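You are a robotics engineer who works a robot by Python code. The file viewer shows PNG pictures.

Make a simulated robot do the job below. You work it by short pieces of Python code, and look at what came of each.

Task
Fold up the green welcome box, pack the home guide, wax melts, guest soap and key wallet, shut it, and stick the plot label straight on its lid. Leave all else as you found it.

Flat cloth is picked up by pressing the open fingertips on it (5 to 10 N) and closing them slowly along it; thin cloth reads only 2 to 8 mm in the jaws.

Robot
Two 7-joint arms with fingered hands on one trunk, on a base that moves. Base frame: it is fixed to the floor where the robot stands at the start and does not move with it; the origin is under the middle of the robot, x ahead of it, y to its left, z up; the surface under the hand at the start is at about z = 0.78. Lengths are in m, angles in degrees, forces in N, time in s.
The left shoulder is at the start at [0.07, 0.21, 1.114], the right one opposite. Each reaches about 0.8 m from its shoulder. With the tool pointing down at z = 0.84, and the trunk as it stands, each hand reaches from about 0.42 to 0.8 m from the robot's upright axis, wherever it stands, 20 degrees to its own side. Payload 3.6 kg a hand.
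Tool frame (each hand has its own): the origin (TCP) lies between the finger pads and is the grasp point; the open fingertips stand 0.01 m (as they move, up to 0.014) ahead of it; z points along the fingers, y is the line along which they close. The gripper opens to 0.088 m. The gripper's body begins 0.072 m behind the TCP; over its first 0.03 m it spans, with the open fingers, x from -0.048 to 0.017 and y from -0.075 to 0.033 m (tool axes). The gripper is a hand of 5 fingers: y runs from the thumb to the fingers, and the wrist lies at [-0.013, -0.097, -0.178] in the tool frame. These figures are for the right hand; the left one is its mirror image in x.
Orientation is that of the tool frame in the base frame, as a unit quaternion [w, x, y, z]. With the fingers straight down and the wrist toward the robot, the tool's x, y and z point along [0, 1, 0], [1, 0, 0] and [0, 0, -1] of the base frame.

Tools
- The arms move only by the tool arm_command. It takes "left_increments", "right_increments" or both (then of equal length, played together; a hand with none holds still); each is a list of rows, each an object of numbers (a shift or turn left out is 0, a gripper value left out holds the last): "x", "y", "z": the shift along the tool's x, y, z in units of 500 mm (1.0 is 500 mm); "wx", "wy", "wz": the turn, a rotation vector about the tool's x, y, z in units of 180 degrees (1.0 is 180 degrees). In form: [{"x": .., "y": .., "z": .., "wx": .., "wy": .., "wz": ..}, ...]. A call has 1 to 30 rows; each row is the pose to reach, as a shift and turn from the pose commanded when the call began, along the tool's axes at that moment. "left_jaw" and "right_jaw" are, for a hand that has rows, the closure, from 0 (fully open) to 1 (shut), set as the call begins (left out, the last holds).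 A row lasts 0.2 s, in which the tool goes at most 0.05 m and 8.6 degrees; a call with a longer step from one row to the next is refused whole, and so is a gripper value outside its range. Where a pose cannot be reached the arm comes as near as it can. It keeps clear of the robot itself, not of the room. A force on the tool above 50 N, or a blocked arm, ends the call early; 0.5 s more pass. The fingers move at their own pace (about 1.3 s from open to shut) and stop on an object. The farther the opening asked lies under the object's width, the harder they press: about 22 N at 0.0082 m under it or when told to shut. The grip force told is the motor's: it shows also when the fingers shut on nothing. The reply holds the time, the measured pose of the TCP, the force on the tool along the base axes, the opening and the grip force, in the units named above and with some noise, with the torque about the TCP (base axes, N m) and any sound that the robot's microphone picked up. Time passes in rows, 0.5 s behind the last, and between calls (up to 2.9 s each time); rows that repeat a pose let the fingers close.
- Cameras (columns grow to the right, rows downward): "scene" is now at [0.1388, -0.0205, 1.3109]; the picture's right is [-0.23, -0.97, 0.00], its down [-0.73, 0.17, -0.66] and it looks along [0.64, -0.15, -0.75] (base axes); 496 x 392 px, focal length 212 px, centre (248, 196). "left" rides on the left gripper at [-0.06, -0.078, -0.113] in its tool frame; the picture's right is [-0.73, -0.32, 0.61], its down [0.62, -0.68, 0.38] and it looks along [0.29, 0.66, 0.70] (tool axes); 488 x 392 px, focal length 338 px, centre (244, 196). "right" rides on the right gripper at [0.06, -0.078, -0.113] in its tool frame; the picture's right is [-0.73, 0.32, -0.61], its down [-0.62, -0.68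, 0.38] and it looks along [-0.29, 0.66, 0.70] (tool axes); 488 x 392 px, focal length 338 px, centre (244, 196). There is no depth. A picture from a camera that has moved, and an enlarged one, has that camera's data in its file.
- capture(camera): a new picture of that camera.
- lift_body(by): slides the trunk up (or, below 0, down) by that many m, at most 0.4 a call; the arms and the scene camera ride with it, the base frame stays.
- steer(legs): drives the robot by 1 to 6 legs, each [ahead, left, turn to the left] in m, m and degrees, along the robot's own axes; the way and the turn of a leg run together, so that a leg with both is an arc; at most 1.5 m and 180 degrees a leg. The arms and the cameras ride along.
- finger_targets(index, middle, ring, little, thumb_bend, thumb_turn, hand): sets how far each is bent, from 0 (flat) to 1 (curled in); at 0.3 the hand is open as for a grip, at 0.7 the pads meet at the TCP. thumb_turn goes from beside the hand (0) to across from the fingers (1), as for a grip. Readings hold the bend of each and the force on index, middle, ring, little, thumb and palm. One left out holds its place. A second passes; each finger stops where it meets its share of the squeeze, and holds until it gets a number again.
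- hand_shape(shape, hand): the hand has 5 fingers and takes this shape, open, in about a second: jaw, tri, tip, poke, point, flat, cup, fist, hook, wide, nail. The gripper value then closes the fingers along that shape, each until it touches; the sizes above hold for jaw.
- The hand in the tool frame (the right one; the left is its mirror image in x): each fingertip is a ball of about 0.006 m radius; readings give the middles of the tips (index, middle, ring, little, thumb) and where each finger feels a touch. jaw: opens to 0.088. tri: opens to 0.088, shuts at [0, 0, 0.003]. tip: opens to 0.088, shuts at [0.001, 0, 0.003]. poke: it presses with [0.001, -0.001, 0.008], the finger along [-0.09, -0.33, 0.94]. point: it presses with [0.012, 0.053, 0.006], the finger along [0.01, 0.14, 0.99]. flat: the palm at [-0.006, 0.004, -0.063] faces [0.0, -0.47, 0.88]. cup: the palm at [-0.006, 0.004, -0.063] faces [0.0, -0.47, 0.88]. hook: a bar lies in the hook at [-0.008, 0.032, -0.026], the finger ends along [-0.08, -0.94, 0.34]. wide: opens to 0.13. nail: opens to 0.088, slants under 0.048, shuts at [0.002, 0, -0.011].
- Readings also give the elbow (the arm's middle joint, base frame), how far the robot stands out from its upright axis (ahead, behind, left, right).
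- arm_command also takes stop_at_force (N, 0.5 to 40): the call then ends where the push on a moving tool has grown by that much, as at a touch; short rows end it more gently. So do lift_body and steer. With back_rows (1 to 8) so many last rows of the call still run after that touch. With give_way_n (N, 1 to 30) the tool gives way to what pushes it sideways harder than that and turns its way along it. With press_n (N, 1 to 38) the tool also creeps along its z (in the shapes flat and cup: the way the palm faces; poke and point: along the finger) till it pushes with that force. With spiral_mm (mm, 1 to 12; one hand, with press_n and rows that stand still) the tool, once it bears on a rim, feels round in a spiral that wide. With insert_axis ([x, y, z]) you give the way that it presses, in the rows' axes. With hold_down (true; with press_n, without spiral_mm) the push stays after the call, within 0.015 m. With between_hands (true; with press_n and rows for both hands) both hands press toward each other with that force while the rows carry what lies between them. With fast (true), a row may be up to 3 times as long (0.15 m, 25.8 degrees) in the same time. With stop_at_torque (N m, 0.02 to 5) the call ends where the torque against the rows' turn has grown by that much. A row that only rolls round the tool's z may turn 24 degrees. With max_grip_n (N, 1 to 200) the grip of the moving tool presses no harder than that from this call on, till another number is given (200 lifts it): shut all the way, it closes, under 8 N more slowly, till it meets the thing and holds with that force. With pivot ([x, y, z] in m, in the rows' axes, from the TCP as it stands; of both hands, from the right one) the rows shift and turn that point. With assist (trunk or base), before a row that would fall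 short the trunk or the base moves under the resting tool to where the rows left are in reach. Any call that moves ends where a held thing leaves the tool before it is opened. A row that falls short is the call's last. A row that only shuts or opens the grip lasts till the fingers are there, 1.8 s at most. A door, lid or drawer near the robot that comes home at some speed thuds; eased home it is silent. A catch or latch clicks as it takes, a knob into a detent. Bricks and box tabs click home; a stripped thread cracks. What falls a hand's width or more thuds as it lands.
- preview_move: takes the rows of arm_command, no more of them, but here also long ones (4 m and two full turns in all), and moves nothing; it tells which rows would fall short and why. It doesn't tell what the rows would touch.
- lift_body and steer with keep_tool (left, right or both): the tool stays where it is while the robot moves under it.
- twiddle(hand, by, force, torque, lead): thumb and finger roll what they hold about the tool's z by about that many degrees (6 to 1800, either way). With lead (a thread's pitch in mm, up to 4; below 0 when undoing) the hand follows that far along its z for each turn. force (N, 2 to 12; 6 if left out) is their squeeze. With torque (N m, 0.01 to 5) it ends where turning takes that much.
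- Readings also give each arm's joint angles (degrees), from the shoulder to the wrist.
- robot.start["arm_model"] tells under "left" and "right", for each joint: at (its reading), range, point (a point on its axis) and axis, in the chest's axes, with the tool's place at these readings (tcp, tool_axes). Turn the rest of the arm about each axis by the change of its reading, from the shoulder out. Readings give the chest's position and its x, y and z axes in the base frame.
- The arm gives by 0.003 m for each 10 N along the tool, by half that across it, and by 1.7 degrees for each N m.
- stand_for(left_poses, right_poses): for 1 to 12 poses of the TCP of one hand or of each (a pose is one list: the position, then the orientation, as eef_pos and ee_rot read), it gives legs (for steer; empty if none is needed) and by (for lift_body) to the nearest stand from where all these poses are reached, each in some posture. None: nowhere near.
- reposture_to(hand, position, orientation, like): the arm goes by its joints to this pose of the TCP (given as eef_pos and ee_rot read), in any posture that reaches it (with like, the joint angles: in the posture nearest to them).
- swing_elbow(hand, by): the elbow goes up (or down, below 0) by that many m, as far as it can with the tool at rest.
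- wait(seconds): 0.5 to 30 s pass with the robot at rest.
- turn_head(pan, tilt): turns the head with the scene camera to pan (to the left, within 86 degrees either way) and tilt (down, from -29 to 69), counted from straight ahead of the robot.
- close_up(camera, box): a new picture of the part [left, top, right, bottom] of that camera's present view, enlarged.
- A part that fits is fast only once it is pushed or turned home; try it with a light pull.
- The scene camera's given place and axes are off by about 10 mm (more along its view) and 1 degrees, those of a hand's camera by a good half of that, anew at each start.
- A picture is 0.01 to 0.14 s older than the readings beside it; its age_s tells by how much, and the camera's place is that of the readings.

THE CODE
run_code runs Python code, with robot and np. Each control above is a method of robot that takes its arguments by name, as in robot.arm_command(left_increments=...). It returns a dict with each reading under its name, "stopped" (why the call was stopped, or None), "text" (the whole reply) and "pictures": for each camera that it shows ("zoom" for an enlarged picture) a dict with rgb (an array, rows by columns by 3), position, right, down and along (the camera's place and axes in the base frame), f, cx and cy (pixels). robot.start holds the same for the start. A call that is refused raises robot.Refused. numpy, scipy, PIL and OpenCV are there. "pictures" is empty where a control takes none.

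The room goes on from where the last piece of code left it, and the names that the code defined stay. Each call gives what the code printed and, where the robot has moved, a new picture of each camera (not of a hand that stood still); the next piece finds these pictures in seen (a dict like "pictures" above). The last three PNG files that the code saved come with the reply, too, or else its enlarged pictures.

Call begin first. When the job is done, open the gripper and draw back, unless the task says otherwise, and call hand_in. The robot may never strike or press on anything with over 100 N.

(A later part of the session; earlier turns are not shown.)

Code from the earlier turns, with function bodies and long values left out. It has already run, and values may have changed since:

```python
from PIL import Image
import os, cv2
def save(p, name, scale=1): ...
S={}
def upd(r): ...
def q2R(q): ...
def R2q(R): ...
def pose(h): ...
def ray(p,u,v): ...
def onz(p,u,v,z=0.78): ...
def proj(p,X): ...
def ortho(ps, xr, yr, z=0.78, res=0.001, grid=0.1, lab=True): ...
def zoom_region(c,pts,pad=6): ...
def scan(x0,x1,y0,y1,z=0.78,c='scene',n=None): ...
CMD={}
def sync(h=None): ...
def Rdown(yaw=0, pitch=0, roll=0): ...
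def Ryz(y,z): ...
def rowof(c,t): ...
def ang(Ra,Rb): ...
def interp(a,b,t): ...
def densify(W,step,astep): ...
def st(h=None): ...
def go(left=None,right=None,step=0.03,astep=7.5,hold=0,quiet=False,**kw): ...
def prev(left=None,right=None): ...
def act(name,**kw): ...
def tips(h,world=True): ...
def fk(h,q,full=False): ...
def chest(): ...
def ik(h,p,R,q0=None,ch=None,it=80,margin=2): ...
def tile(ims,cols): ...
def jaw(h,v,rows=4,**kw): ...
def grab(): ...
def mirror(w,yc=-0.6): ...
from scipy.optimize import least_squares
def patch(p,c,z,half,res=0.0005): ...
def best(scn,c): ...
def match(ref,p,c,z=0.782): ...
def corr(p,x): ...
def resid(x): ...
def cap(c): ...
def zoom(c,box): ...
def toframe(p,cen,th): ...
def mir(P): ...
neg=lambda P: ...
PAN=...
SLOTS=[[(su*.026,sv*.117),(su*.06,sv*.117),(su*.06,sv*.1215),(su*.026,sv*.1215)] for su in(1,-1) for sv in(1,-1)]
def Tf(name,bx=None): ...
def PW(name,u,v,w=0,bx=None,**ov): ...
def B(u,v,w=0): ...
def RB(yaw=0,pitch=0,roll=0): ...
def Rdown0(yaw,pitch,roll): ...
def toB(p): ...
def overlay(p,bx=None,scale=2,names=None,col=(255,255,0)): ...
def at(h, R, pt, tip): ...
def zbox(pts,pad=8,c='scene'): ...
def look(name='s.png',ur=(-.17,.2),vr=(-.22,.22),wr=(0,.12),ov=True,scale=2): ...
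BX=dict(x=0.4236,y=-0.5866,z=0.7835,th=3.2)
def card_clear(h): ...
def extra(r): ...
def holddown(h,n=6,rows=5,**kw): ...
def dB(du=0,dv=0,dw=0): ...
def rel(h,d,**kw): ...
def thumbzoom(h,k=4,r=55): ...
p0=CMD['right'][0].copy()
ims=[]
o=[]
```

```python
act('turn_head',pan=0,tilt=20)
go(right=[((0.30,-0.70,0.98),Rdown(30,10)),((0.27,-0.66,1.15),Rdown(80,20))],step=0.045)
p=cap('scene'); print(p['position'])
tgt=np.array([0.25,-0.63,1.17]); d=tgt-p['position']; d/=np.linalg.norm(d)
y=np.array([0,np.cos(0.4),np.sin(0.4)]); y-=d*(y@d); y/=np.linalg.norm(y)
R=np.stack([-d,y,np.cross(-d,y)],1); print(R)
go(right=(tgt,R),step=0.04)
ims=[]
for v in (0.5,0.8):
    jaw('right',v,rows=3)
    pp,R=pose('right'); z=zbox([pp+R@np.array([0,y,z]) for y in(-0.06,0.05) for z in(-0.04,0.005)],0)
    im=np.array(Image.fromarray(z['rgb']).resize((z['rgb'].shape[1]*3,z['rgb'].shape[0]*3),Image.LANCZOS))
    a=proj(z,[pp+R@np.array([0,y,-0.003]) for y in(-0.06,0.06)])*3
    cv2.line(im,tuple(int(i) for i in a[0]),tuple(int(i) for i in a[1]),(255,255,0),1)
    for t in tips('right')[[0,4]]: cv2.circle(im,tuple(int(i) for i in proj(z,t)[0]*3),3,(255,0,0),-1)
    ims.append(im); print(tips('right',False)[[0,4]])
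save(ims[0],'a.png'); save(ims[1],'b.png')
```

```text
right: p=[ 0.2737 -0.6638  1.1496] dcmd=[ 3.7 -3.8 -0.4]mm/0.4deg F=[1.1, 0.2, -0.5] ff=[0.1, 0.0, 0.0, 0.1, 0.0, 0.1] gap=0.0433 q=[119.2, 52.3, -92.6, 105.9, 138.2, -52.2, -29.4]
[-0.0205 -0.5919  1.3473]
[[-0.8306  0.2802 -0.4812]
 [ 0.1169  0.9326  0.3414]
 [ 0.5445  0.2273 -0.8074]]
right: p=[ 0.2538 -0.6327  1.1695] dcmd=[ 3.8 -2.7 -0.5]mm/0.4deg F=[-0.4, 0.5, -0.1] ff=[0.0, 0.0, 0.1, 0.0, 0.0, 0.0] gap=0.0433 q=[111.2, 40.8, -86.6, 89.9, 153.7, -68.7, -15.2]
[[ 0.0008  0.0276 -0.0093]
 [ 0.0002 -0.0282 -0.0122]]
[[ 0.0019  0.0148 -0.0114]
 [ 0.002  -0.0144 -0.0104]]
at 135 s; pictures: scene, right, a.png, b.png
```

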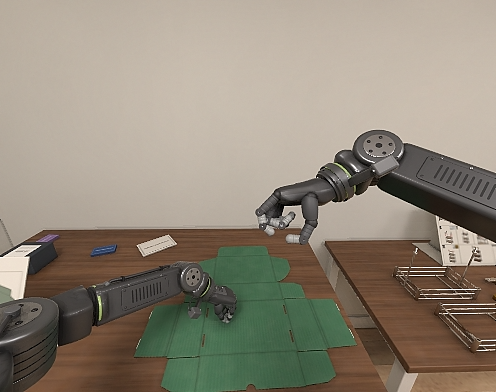

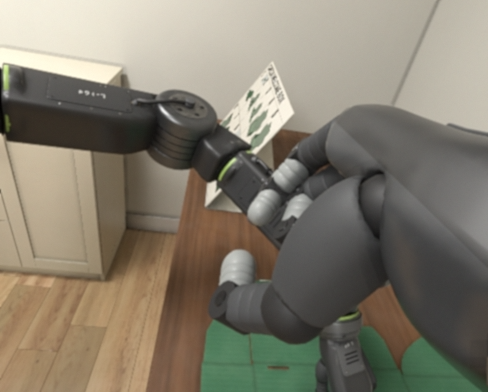

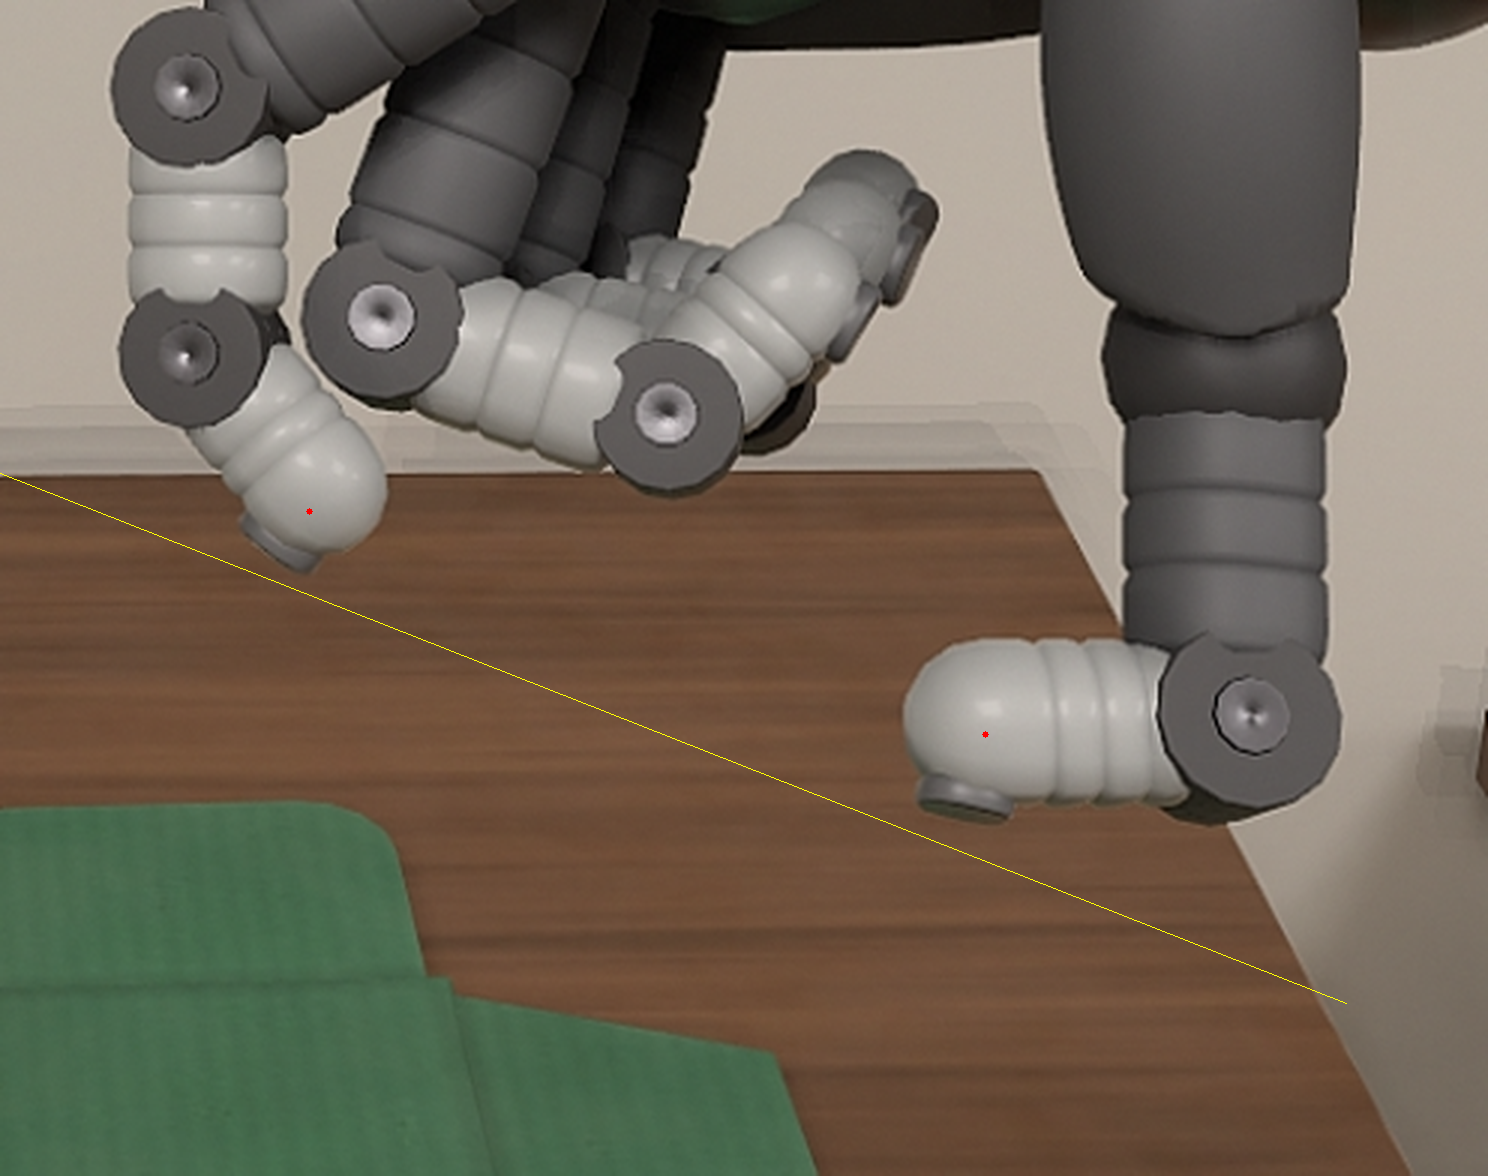

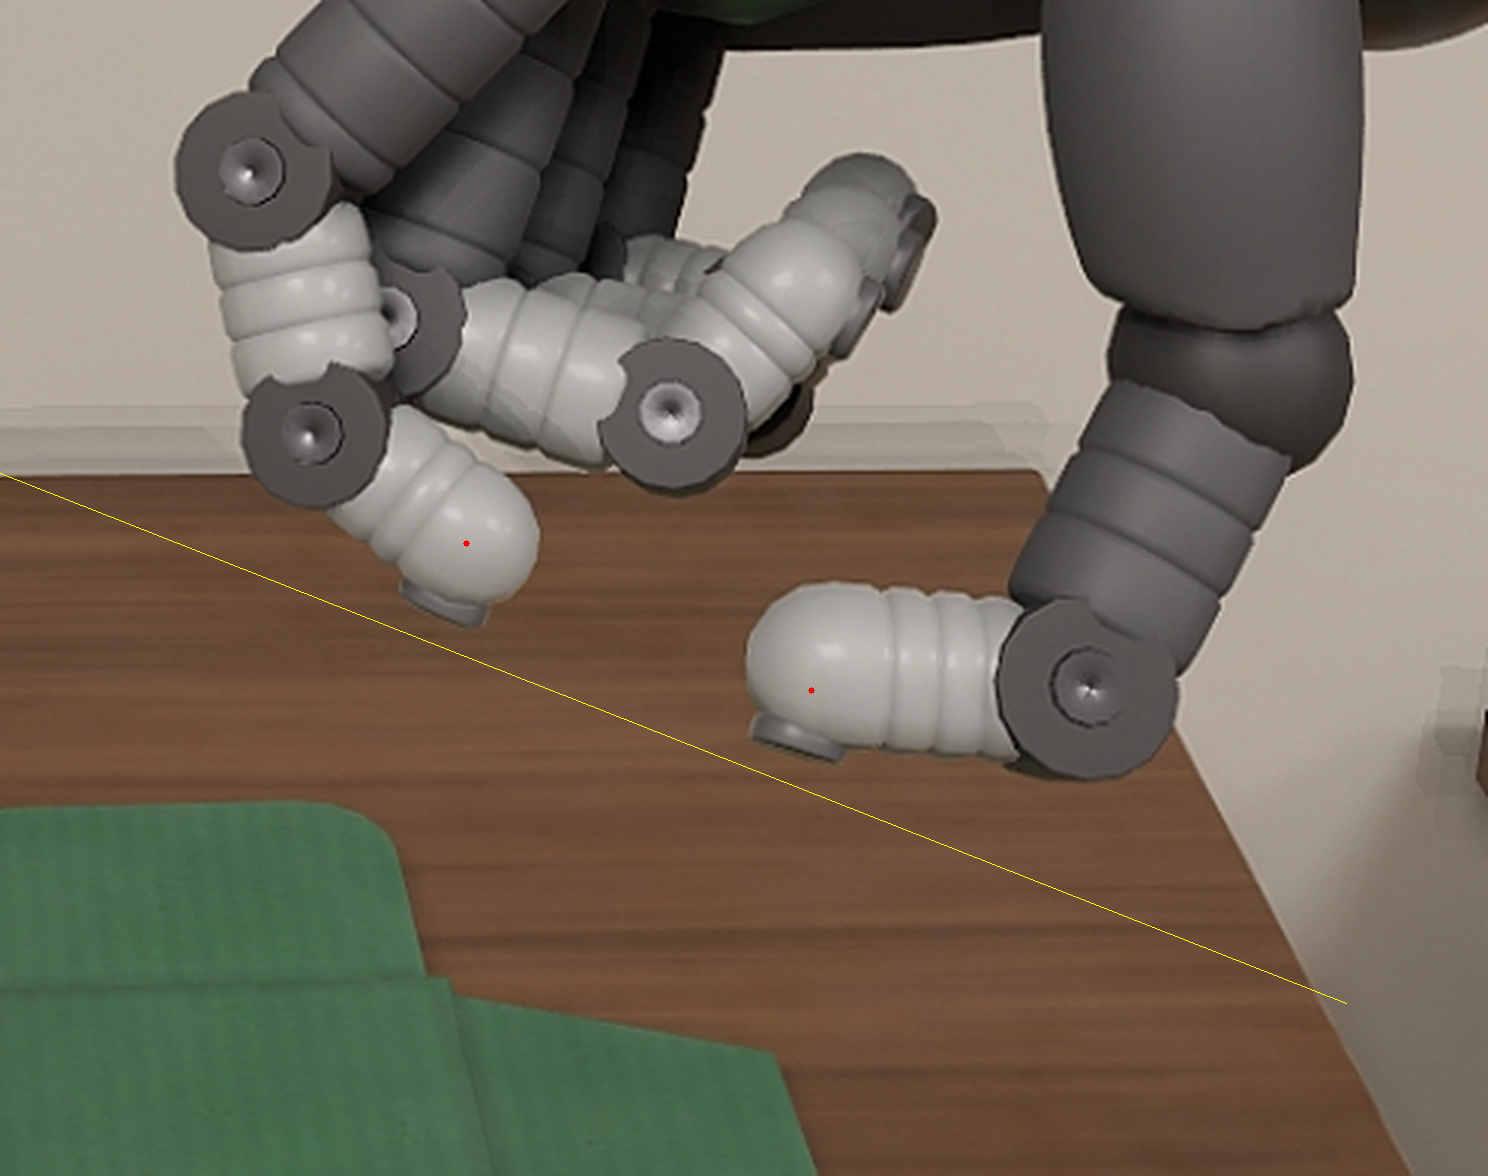

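```python
go(right=[((0.27,-0.70,1.08),Rdown(70,20)),((0.27,-0.76,0.93),Rdown(15,5))],step=0.045)
act('turn_head',pan=0,tilt=48)
rel('left',(0,0,0.04),quiet=True); jaw('left',0.0,rows=7)
def green(im):
    im=im.astype(np.float32); return (im[...,1]-im[...,0])/(im.sum(-1)+30)
def edge_obs(p,bx,names,rng=10,n=0.006,thr=0.05):
    g=cv2.GaussianBlur(green(p['rgb']),(0,0),0.8); h,w=g.shape; out=[]
    for nm in names:
        for pi,poly in enumerate([PAN[nm][3]]+(SLOTS if nm=='base' else [])):
            P=np.array(poly); cen_=P.mean(0)
            for i in range(len(P)):
                a,b=P[i],P[(i+1)%len(P)]; L=np.linalg.norm(b-a)
                if L<0.014: continue
                for t in np.linspace(0.15,0.85,max(2,int(L/n))):
                    q=a+(b-a)*t; nn=np.array([(b-a)[1],-(b-a)[0]])/L
                    if nn@(q-cen_)<0: nn=-nn
                    if pi>0: nn=-nn
                    X=np.array([PW(nm,*q,bx=bx),PW(nm,*(q+(b-a)/L*0.002),bx=bx),PW(nm,*(q+nn*0.002),bx=bx)])
                    if ((X-p['position'])@p['along']).min()<0.02: continue
                    uv=proj(p,X); tt=uv[1]-uv[0]; tt/=np.linalg.norm(tt)+1e-9; n2=np.array([tt[1],-tt[0]])
                    if n2@(uv[2]-uv[0])<0: n2=-n2
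                    s=np.arange(-rng,rng+.01,0.5); xy=uv[0]+s[:,None]*n2
                    if xy.min()<2 or xy[:,0].max()>w-2 or xy[:,1].max()>h-2: continue
                    v=cv2.remap(g,(xy[:,0]-.5).astype(np.float32)[None],(xy[:,1]-.5).astype(np.float32)[None],cv2.INTER_LINEAR)[0]
                    d=v[:-6]-v[6:]; k=int(np.argmax(d))
                    if d[k]<thr or v[k]<0.06 or v[k+6:].min()>-0.02: continue
                    seg=v[k:k+7]; lvl=seg[0]-0.4*(seg[0]-seg[-1]); j=np.argmax(seg<lvl); ss=s[k+j-1]+0.5*(seg[j-1]-lvl)/(seg[j-1]-seg[j]+1e-9)
                    out.append((p,nm,q,uv[0]+ss*n2,n2))
    return out
def fit(ps,free,names=None,rngs=(14,6),apply=True):
    bx=dict(BX); sc={'x':1e-3,'y':1e-3,'z':1e-3}
    for rng in rngs:
        ob=[o for p in ps for o in edge_obs(p,bx,names or list(PAN),rng)]
        def res(x):
            b=dict(bx); b.update({k:bx.get(k,0)+x[i]*sc.get(k,1) for i,k in enumerate(free)}); T={n:Tf(n,b) for n in set(o[1] for o in ob)}
            return np.r_[[(proj(p,T[nm][0]@np.r_[q,0]+T[nm][1])[0]-uv)@n2 for p,nm,q,uv,n2 in ob],x*0.02]
        s=least_squares(res,np.zeros(len(free)),loss='cauchy',f_scale=1.0)
        bx.update({k:float(bx.get(k,0)+s.x[i]*sc.get(k,1)) for i,k in enumerate(free)})
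    print('fit',len(ob),'pts, med',round(float(np.median(np.abs(s.fun))),2),{k:round(bx[k],4 if k in sc else 1) for k in free})
    if apply: BX.update(bx)
    return bx
ps=[zbox([B(u,v) for u in(-.17,.2) for v in vr],3) for vr in((-.3,0),(0,.3))]+[zbox([B(u,v) for u in(.15,.4) for v in (-.2,.2)],3)]
fit(ps,['x','y','th','F'])
RL=RB(-80,0)
go(left=[(B(-0.015,0.04,0.03),RL)],step=0.03,quiet=True)
go(left=(B(-0.015,0.04,-0.005),RL),step=0.004,stop_at_force=3,quiet=True)
holddown('left',15,rows=8); print([toB(t) for t in tips('left')])
look(ur=(-.17,.39),vr=(-.3,.3),wr=(0,));
```

```text
right: p=[ 0.2724 -0.7598  0.9284] dcmd=[ 2.4  0.2 -1.6]mm/0.3deg F=[-0.1, -0.3, 0.1] ff=[0.1, 0.0, 0.0, 0.0, 0.1, 0.2] gap=0.0179 q=[109.2, 62.4, -111.3, 137.5, 52.5, -62.3, 72.2]
fit 349 pts, med 0.23 {'x': 0.4266, 'y': -0.5861, 'th': 4.2, 'F': 0.5}
  > stopped in row 7 (left hand): the force on the tool changed by as much as was asked; the commanded pose now lies on the row's line, as far along as the tool got
  > []
left: p=[ 0.4099 -0.5473  0.7914] dcmd=[0. 0. 0.]mm/0.0deg F=[-1.6, 3.2, 16.1] ff=[0.0, 13.5, 0.0, 0.0, 2.3, 0.1] gap=0.08 q=[78.1, 27.2, -95.8, 69.6, 111.2, -45.0, -46.3]
[array([-0.0102, -0.009 ,  0.0073]), array([ 0.0035, -0.0068,  0.0058]), array([ 0.018 , -0.0055,  0.01  ]), array([ 0.031 , -0.0007,  0.0256]), array([-0.023 ,  0.0881,  0.0062])]
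at 158 s; pictures: scene, right, left, s.png
```

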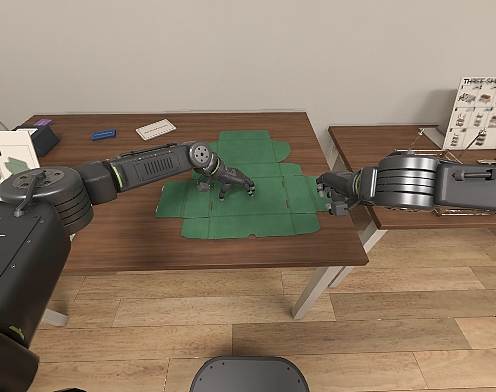

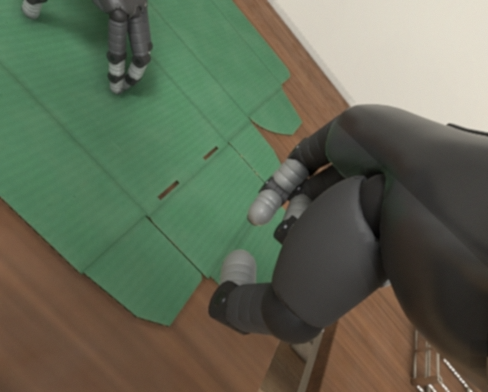

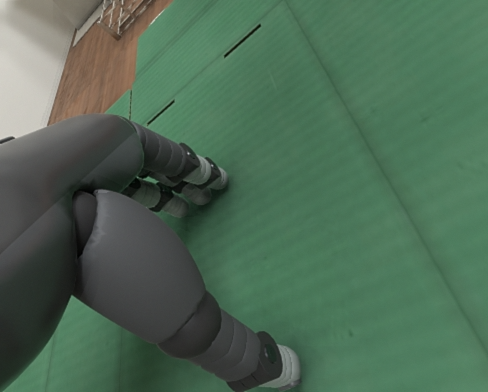

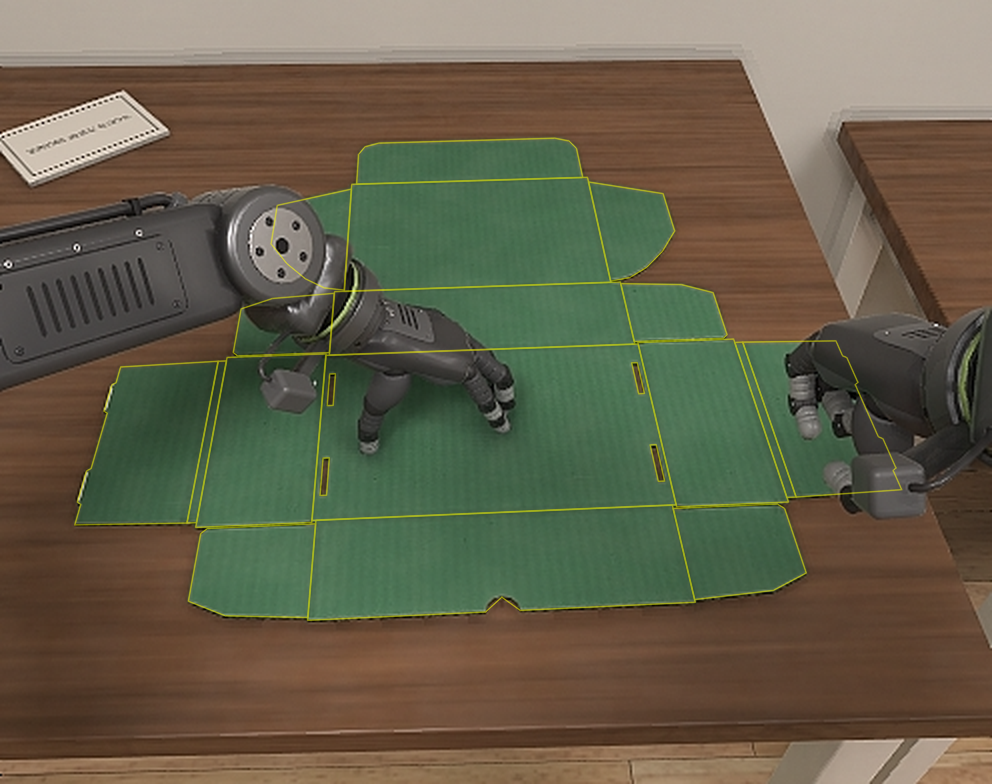

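```python
jaw('right',0.5,rows=3); act('finger_targets',index=0.95,hand='right')
tr=tips('right',False); print(tr,S['right_bend'])
RR=RB(0,0)
go(right=[at('right',RR,B(-0.172,-0.06,0.06),tr[4]),at('right',RR,B(-0.172,-0.06,0.016),tr[4])],step=0.03)
go(right=at('right',RR,B(-0.172,-0.06,-0.002),tr[4]),step=0.003,stop_at_force=2,quiet=True)
def rep(h,k=4): print(toB(tips(h)[k]),'F',S[h+'_ft_force'],'ff',S[h+'_finger forces'],'other',S[('left' if h=='right' else 'right')+'_ft_force'])
rel('right',dB(0),hold=4,press_n=3,quiet=True); rep('right')
ims=[]
for d in [0.006,0.002,0.002,0.002]:
    rel('right',dB(d),step=0.002,hold=2,quiet=True); rep('right')
    ims.append(thumbzoom('right'))
    if S['right_ft_force'][0]<-5: break
save(tile(ims,2),'t.png')
```

```text
[[ 0.005  -0.0006 -0.0242]
 [-0.0071 -0.0032 -0.0402]
 [-0.0207 -0.0065 -0.0471]
 [-0.031  -0.0064 -0.0509]
 [ 0.0001 -0.0284 -0.0103]] [0.82, 0.93, 0.95, 0.96, 0.38, 1.0]
right: p=[ 0.2876 -0.6557  0.7897] dcmd=[-0.1468  0.8299  0.5   ]mm/0.2deg F=[0.6, -0.5, -1.6] ff=[0.1, 0.0, 0.1, 0.0, 0.0, 0.1] gap=0.0215 q=[91.3, 30.1, -118.1, 119.5, 36.6, -69.7, 103.8]
  > stopped in row 6 (right hand): the force on the tool changed by as much as was asked; the commanded pose now lies on the row's line, as far along as the tool got
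[-0.1725 -0.0599  0.0044] F [-0.3, -0.1, 2.4] ff [0.1, 0.0, 0.0, 0.1, 2.9, 0.1] other [-0.5, 1.4, 15.5]
[-0.167  -0.0592  0.0031] F [-1.9, -0.5, 2.8] ff [0.0, 0.0, 0.1, 0.0, 3.0, 0.0] other [0.2, 2.6, 15.5]
[-0.1657 -0.0589  0.0034] F [-2.0, -0.1, 4.1] ff [0.0, 0.0, 0.0, 0.0, 3.7, 0.0] other [0.1, 1.3, 15.5]
[-0.1648 -0.0595  0.0032] F [-5.8, -0.9, 3.1] ff [0.0, 0.0, 0.1, 0.1, 5.9, 0.1] other [-0.7, 1.6, 15.2]
at 176 s; pictures: scene, right, t.png
```

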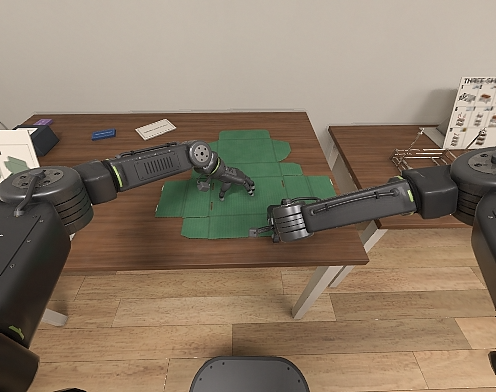

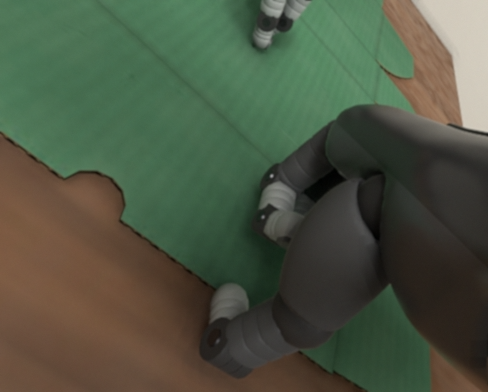

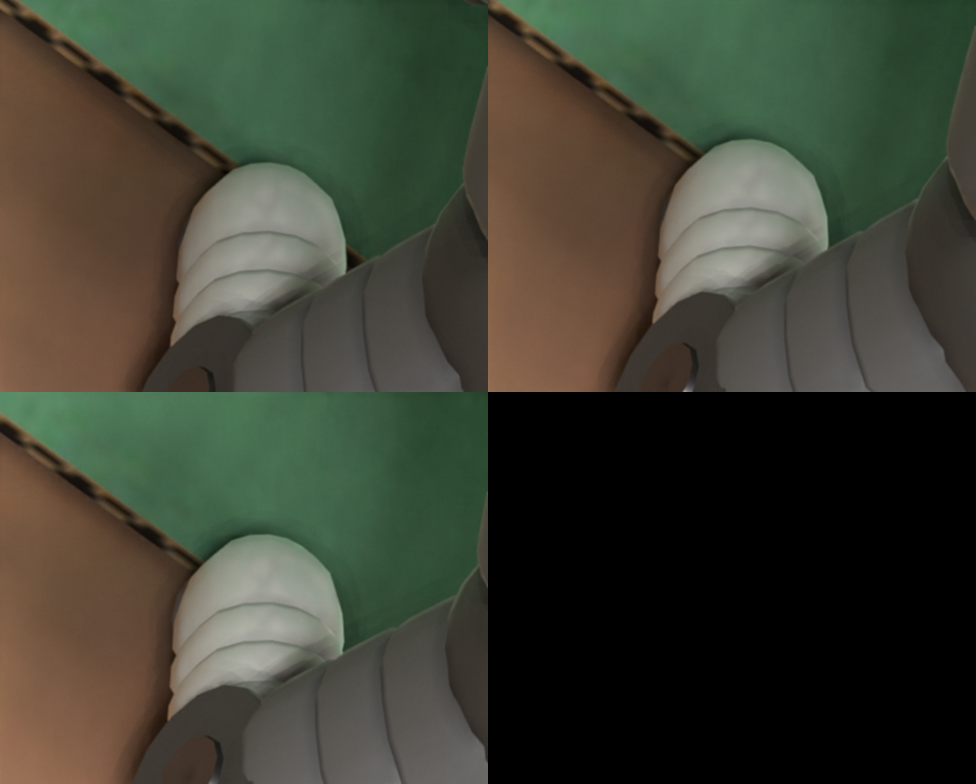

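```python
p0=CMD['right'][0].copy(); ims=[]; ex=0
for a in [3,6,10,15]:
    d=dB(0.083*(1-np.cos(np.radians(a)))+0.004*np.sin(np.radians(a))+ex,0,0.083*np.sin(np.radians(a)))
    go(right=(p0+d,None),step=0.002,hold=3,quiet=True); rep('right')
    ims.append(cap('right'))
    f=S['right_finger forces'][4]
    if f<0.5: break
    ex+=np.clip((4-f)*0.0004,-0.001,0.001)
save(tile(ims,2),'t.png')
fit([ims[-1]],['F'],names=['F'],rngs=(40,20,8),apply=False);
```

```text
[-0.1646 -0.0581  0.0068] F [-3.4, 0.0, -0.6] ff [0.1, 0.0, 0.1, 0.1, 3.3, 0.1] other [-0.2, 1.2, 16.2]
[-0.1633 -0.0595  0.0104] F [-5.2, -1.2, -0.7] ff [0.0, 0.0, 0.0, 0.1, 4.9, 0.0] other [0.3, 1.2, 15.5]
[-0.1608 -0.0598  0.0197] F [0.5, -0.3, -0.7] ff [0.0, 0.0, 0.0, 0.1, 0.0, 0.0] other [-0.5, 1.2, 16.9]
fit 12 pts, med 0.29 {'F': -1.5}
at 183 s; pictures: scene, right, t.png
```

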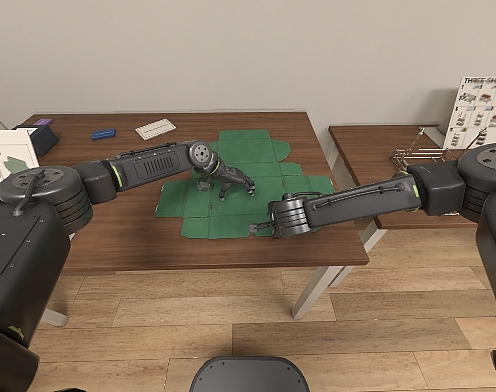

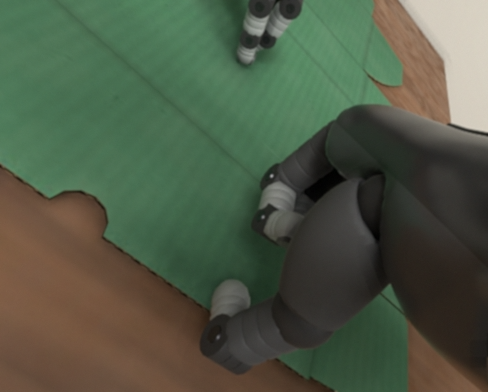

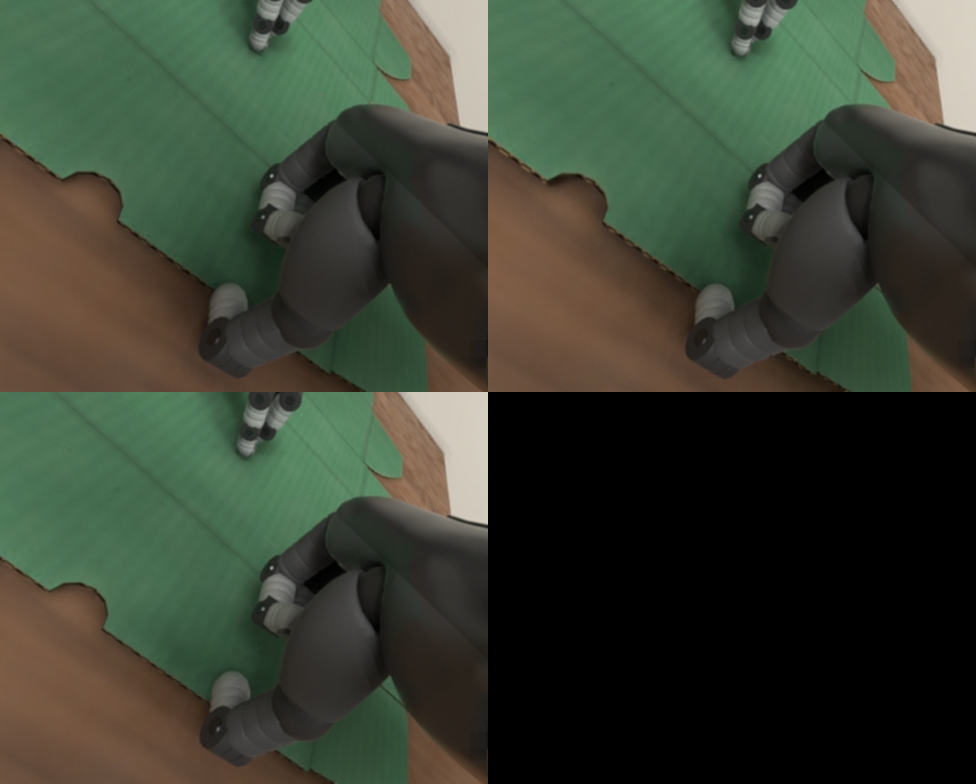

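```python
def nail_down(h,R,pt,k=4,f=2.5):
    t=tips(h,False)[k]
    go(**{h:[at(h,R,pt+[0,0,0.03],t),at(h,R,pt+[0,0,0.013],t)]},step=0.03,quiet=True)
    go(**{h:at(h,R,pt+[0,0,-0.004],t)},step=0.003,stop_at_force=2,quiet=True)
    rel(h,dB(0),hold=4,press_n=f,quiet=True); rep(h,k)
rel('right',(0,0,0.015),quiet=True)
nail_down('right',RB(0,0),B(-0.171,-0.04,0))
for d in [0.006,0.002,0.0015,0.001,0.001,0.001]:
    rel('right',dB(d,0,-0.0002),step=0.002,hold=2,quiet=True); rep('right')
    if S['right_ft_force'][0]<-9: break
p0=CMD['right'][0].copy(); ims=[]; ex=0
for a in [3,6,9,12,16,20]:
    d=dB(0.083*(1-np.cos(np.radians(a)))+0.004*np.sin(np.radians(a))+ex,0,0.083*np.sin(np.radians(a)))
    go(right=(p0+d,None),step=0.002,hold=2,quiet=True); print(a,end=' '); rep('right')
    ims.append(cap('right'))
    f=S['right_finger forces'][4]
    if f<0.5: break
    ex+=np.clip((8-f)*0.0003,-0.001,0.001)
save(tile(ims,3),'t.png')
```

```text
> stopped in row 4 (right hand): the force on the tool changed by as much as was asked; the commanded pose now lies on the row's line, as far along as the tool got
[-0.1707 -0.0399  0.0033] F [-0.7, 0.0, 2.9] ff [0.0, 0.0, 0.0, 0.0, 2.7, 0.0] other [1.1, 1.0, 13.8]
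[-0.1656 -0.0398  0.0041] F [-3.9, -0.2, 6.8] ff [0.0, 0.1, 0.0, 0.0, 7.1, 0.0] other [0.7, -1.3, 14.5]
[-0.166  -0.0401  0.0031] F [-5.4, -1.8, 7.3] ff [0.0, 0.1, 0.0, 0.1, 9.5, 0.0] other [1.0, 2.5, 14.3]
[-0.1641 -0.0408  0.0037] F [-7.2, -1.8, 9.3] ff [0.1, 0.0, 0.1, 0.0, 12.3, 0.0] other [1.9, 2.0, 14.5]
[-0.1643 -0.0413  0.0028] F [-8.6, -2.6, 9.3] ff [0.0, 0.0, 0.0, 0.1, 13.4, 0.1] other [2.6, 1.0, 13.5]
[-0.164  -0.0412  0.0028] F [-9.0, -1.9, 10.0] ff [0.0, 0.0, 0.1, 0.0, 13.8, 0.0] other [1.8, 1.0, 14.6]
[-0.1642 -0.041   0.0042] F [-11.6, -2.1, 10.1] ff [0.1, 0.0, 0.0, 0.1, 15.4, 0.1] other [1.2, 0.4, 13.5]
3 [-0.1642 -0.0407  0.0039] F [-7.1, -2.2, 2.7] ff [0.0, 0.0, 0.0, 0.0, 8.9, 0.0] other [0.8, 0.4, 14.2]
6 [-0.1634 -0.0414  0.0077] F [-6.5, -1.2, -0.6] ff [0.0, 0.0, 0.0, 0.1, 6.4, 0.0] other [0.7, 1.6, 15.8]
9 [-0.1616 -0.0406  0.0112] F [-6.0, -1.3, -0.4] ff [0.0, 0.0, 0.1, 0.0, 6.8, 0.0] other [1.1, -0.5, 15.1]
12 [-0.1546 -0.0405  0.0169] F [-0.2, 0.2, 0.6] ff [0.0, 0.0, 0.1, 0.0, 0.0, 0.0] other [2.4, 0.3, 15.1]
at 205 s; pictures: scene, right, t.png
```

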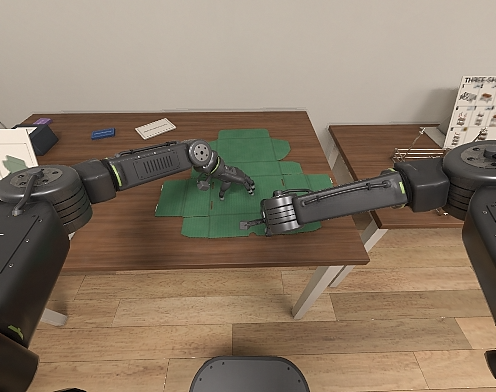

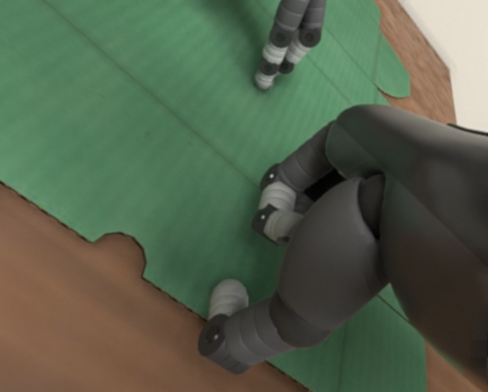

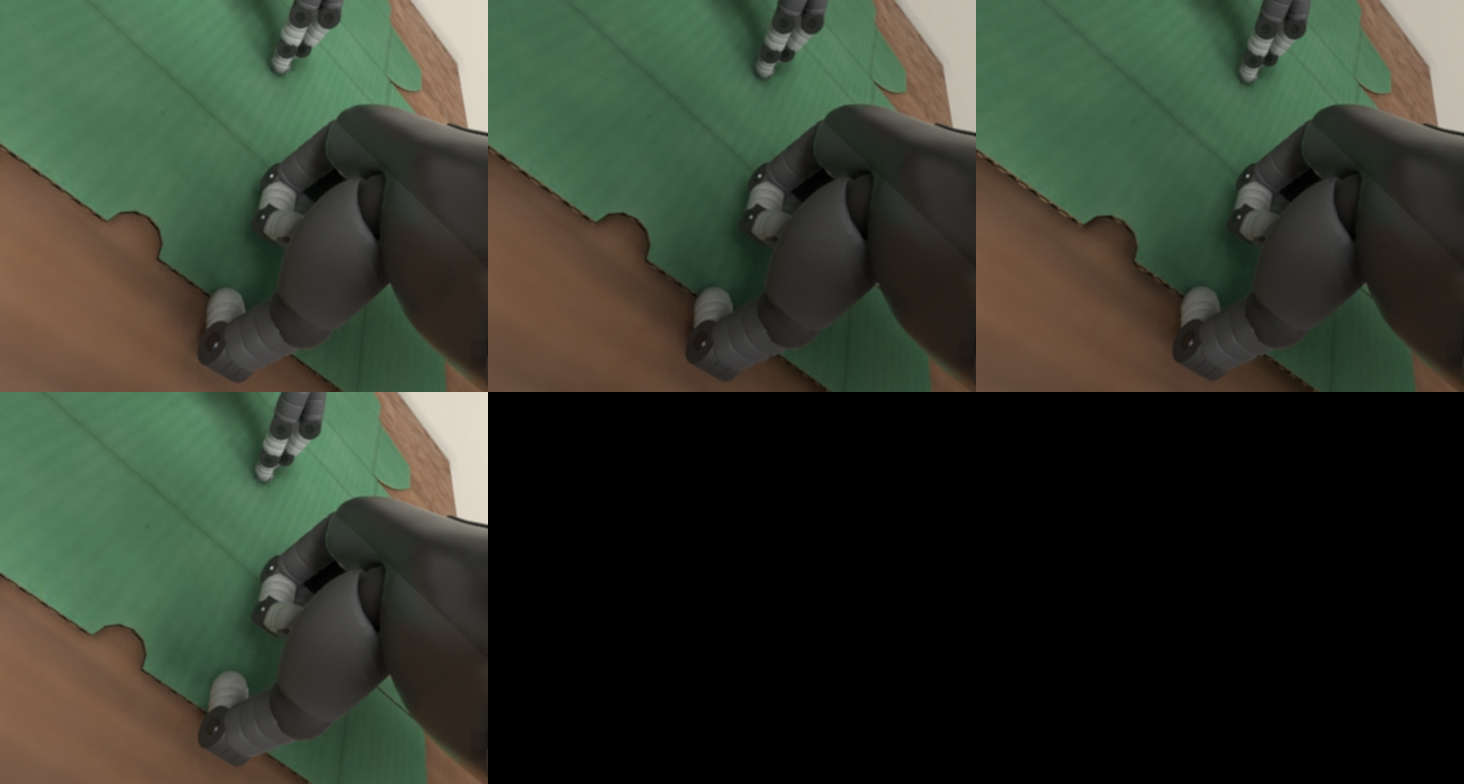

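```python
rel('right',(-0.012,0,0.02),quiet=True)
tr=tips('right',False)
for ph in(-8,10,20,35):
    w=at('right',RB(0,ph),B(-0.165,-0.045,0.004),tr[4]); q,e,pts=ik('right',*w); print(ph,q,round(e,4),pts[3])
for dx,dz in((-0.1,0),(0,0.1),(-0.1,0.08)):
  c,Cc=chest()
  for ph in(-8,35):
    w=at('right',RB(0,ph),B(-0.165,-0.045,0.004),tr[4]); q,e,pts=ik('right',*w,ch=(c+[dx,0,dz],Cc)); print(dx,dz,ph,q,round(e,4),pts[3])
prev(right=[at('right',RB(0,ph),B(-0.165,-0.045,0.004),tr[4]) for ph in(-8,10,20,35)])
ps=[zbox([B(u,v) for u in(-.17,.2) for v in vr],3) for vr in((-.3,0),(0,.3))]+[zbox([B(u,v) for u in(.15,.4) for v in (-.2,.2)],3)]
fit(ps,['x','y','th','F']);
```

```text
-8 [  89.4514   26.6789 -115.657   110.8463   47.917   -65.6579   95.8484] 0.0 [ 0.1783 -0.922   1.0851]
10 [  87.0963   27.1192 -119.4168  119.3328   22.4313  -75.3737  110.7984] 0.0 [ 0.1761 -0.925   1.0717]
20 [  98.3395   15.8119 -137.2074  121.8046   15.3039  -79.      133.2855] 0.0001 [ 0.1928 -0.8722  1.1229]
35 [ 101.7735   13.2648 -145.      122.0452    4.7159  -79.      142.2967] 0.0352 [ 0.1931 -0.8618  1.1388]
-0.1 0 -8 [  89.2868   20.4588 -114.695    86.4862   59.4091  -54.9229   78.1942] 0.0 [ 0.0889 -0.8901  1.0846]
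-0.1 0 35 [  82.0082   24.0372 -121.8921  104.3114   -5.5751  -75.3894  118.8801] 0.0 [ 0.0778 -0.9101  1.0448]
0 0.1 -8 [  77.9952   21.9399 -120.7234   98.859    36.6766  -58.4222  100.0725] 0.0 [ 0.1769 -0.8992  1.1247]
0 0.1 35 [  45.2773   29.8105 -102.1221  104.8246  -33.5338  -78.9469  106.1607] 0.0 [ 0.0877 -0.9361  0.9988]
-0.1 0.08 -8 [  80.3487   16.3296 -117.8326   76.919    52.9381  -48.1613   80.7557] 0.0001 [ 0.0875 -0.8693  1.1165]
-0.1 0.08 35 [  71.8679   19.6042 -124.1191   91.3171  -13.5176  -72.1706  124.9211] 0.0001 [ 0.0698 -0.888   1.0724]
right hand would fall short: row 4 (row 4: joint 3, 6 at its end (1 is at the shoulder); short by 0.006 m and 12.0 degrees; another posture of the arm reaches the last pose; with assist the robot looks for a place from which the rows are in reach)
right fingertips at the last pose, as now bent (base frame): [[0.263, -0.641, 0.823], [0.271, -0.651, 0.825], [0.266, -0.666, 0.829], [0.263, -0.676, 0.832], [0.266, -0.644, 0.787]]
fit 352 pts, med 0.26 {'x': 0.4294, 'y': -0.586, 'th': 4.7, 'F': -0.4}
at 211 s; pictures: scene, right, 257_zoom.png, 259_zoom.png, 261_zoom.png
```

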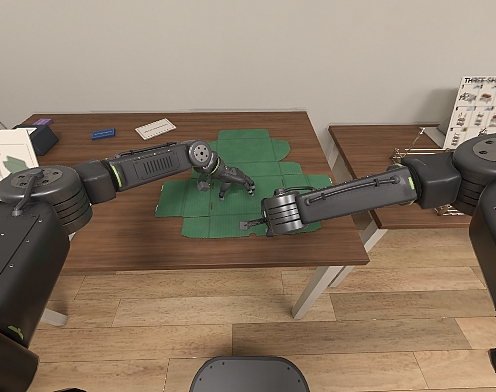

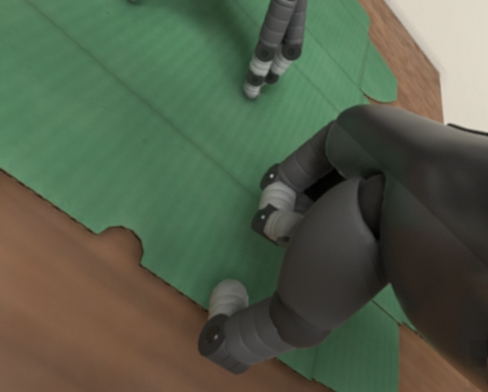

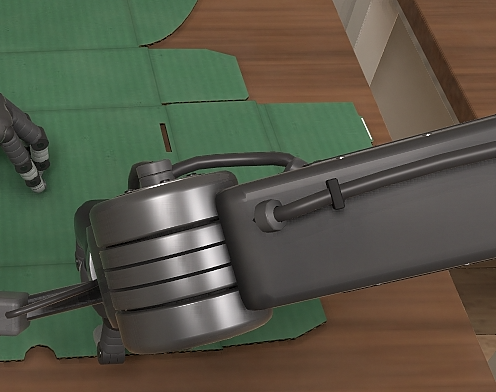

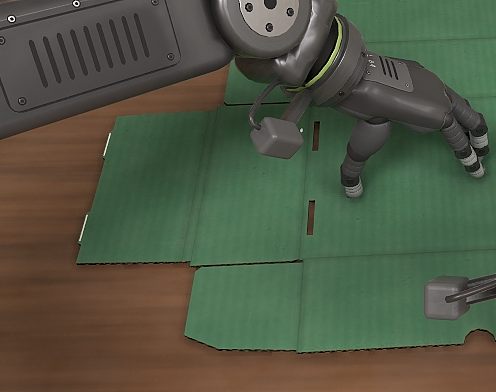

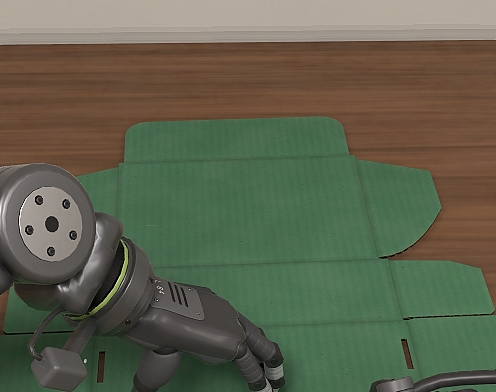

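```python
def pry(h,edge,n,L,Rf,sched,f0=4,k=4,fmax=6,pics=True):
    # edge: world point on the edge; n: world unit vector from edge towards the hinge; sched: (pitch,lift)
    n=np.array(n); z=np.array([0,0,1.])
    nail_down(h,Rf(sched[0][0]),np.array(edge)-n*0.0115,k=k,f=1.5)
    for d in [0.005,0.002,0.0015,0.001,0.001,0.001,0.001,0.001]:
        rel(h,n*d,step=0.002,hold=2,quiet=True); rep(h,k)
        F=np.array(S[h+'_ft_force'])
        if -F@n-0.4*max(F[2],0)>f0*0.6: break
    R0=CMD[h][1]; piv=R0.T@(tips(h)[k]+n*0.005-z*0.004-pose(h)[0]); P0_=CMD[h][0]+R0@piv
    ex=0; ims=[]; PRY.update(h=h,piv=piv,P0=P0_,n=n,L=L,ex=0,k=k,Rf=Rf)
    return pry_on(sched[1:],f0,pics)
def pry_on(sched,f0=4,pics=True):
    h,piv,P0_,n,L,k,Rf=[PRY[i] for i in('h','piv','P0','n','L','k','Rf')]; z=np.array([0,0,1.]); ims=[]; ok=True
    for ph,lift in sched:
        P=P0_+z*lift+n*(L-np.sqrt(L*L-lift*lift)); rad=(P0_+n*L-P)/L
        go(**{h:at(h,Rf(ph),P+rad*PRY['ex'],piv)},step=0.003,astep=3,hold=2,quiet=True); print(ph,lift,end=' '); rep(h,k)
        if pics: ims.append(cap(h))
        f=S[h+'_finger forces'][k]
        if f<0.25: ok=False; break
        PRY['ex']+=np.clip((f0-f)*0.0003,-0.001,0.001)
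    if pics: save(tile(ims[-6:],3),'t.png')
    return ok
PRY={}
pry('right',B(-0.1593,-0.04,0),dB(1,0,0),0.078,lambda ph:RB(0,ph),[(-12,0),(-4,0.0015),(4,0.004),(12,0.007),(19,0.011),(19,0.016),(19,0.022)])
```

```text
> stopped in row 5 (right hand): the force on the tool changed by as much as was asked; the commanded pose now lies on the row's line, as far along as the tool got
[-0.1696 -0.04    0.0033] F [-0.5, -0.6, 3.2] ff [0.0, 0.4, 0.1, 0.0, 2.4, 0.1] other [1.6, 1.7, 15.2]
[-0.165  -0.0404  0.005 ] F [-1.9, -1.0, 3.2] ff [0.0, 0.3, 0.0, 0.1, 3.1, 0.0] other [0.9, 2.0, 15.0]
[-0.1641 -0.04    0.0039] F [-2.9, -0.3, 3.4] ff [0.0, 0.2, 0.1, 0.0, 4.4, 0.1] other [0.9, 0.5, 14.8]
[-0.1655 -0.039   0.0043] F [-4.6, -0.5, 3.7] ff [0.0, 0.0, 0.0, 0.0, 5.4, 0.0] other [1.8, 0.9, 14.1]
-4 0.0015 [-0.1648 -0.0384  0.0046] F [-4.1, -0.5, 2.4] ff [0.0, 0.0, 0.0, 0.0, 5.0, 0.0] other [2.2, 0.0, 15.1]
4 0.004 [-0.1656 -0.0396  0.0062] F [-4.2, -1.0, -0.7] ff [0.0, 0.0, 0.0, 0.0, 4.4, 0.0] other [2.2, -0.2, 13.4]
12 0.007 [-0.1662 -0.0404  0.0078] F [-4.3, -0.5, 0.4] ff [0.0, 0.0, 0.0, 0.1, 4.7, 0.0] other [2.5, 1.8, 15.1]
19 0.011 [-0.1665 -0.0403  0.0104] F [-5.2, 0.3, -0.1] ff [0.0, 0.0, 0.1, 0.0, 5.4, 0.0] other [3.1, 1.0, 14.0]
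19 0.016 [-0.1621 -0.04    0.0176] F [0.4, 0.0, -0.1] ff [0.0, 0.0, 0.1, 0.0, 0.1, 0.1] other [1.2, 0.4, 15.8]
at 230 s; pictures: scene, right, left, t.png
```

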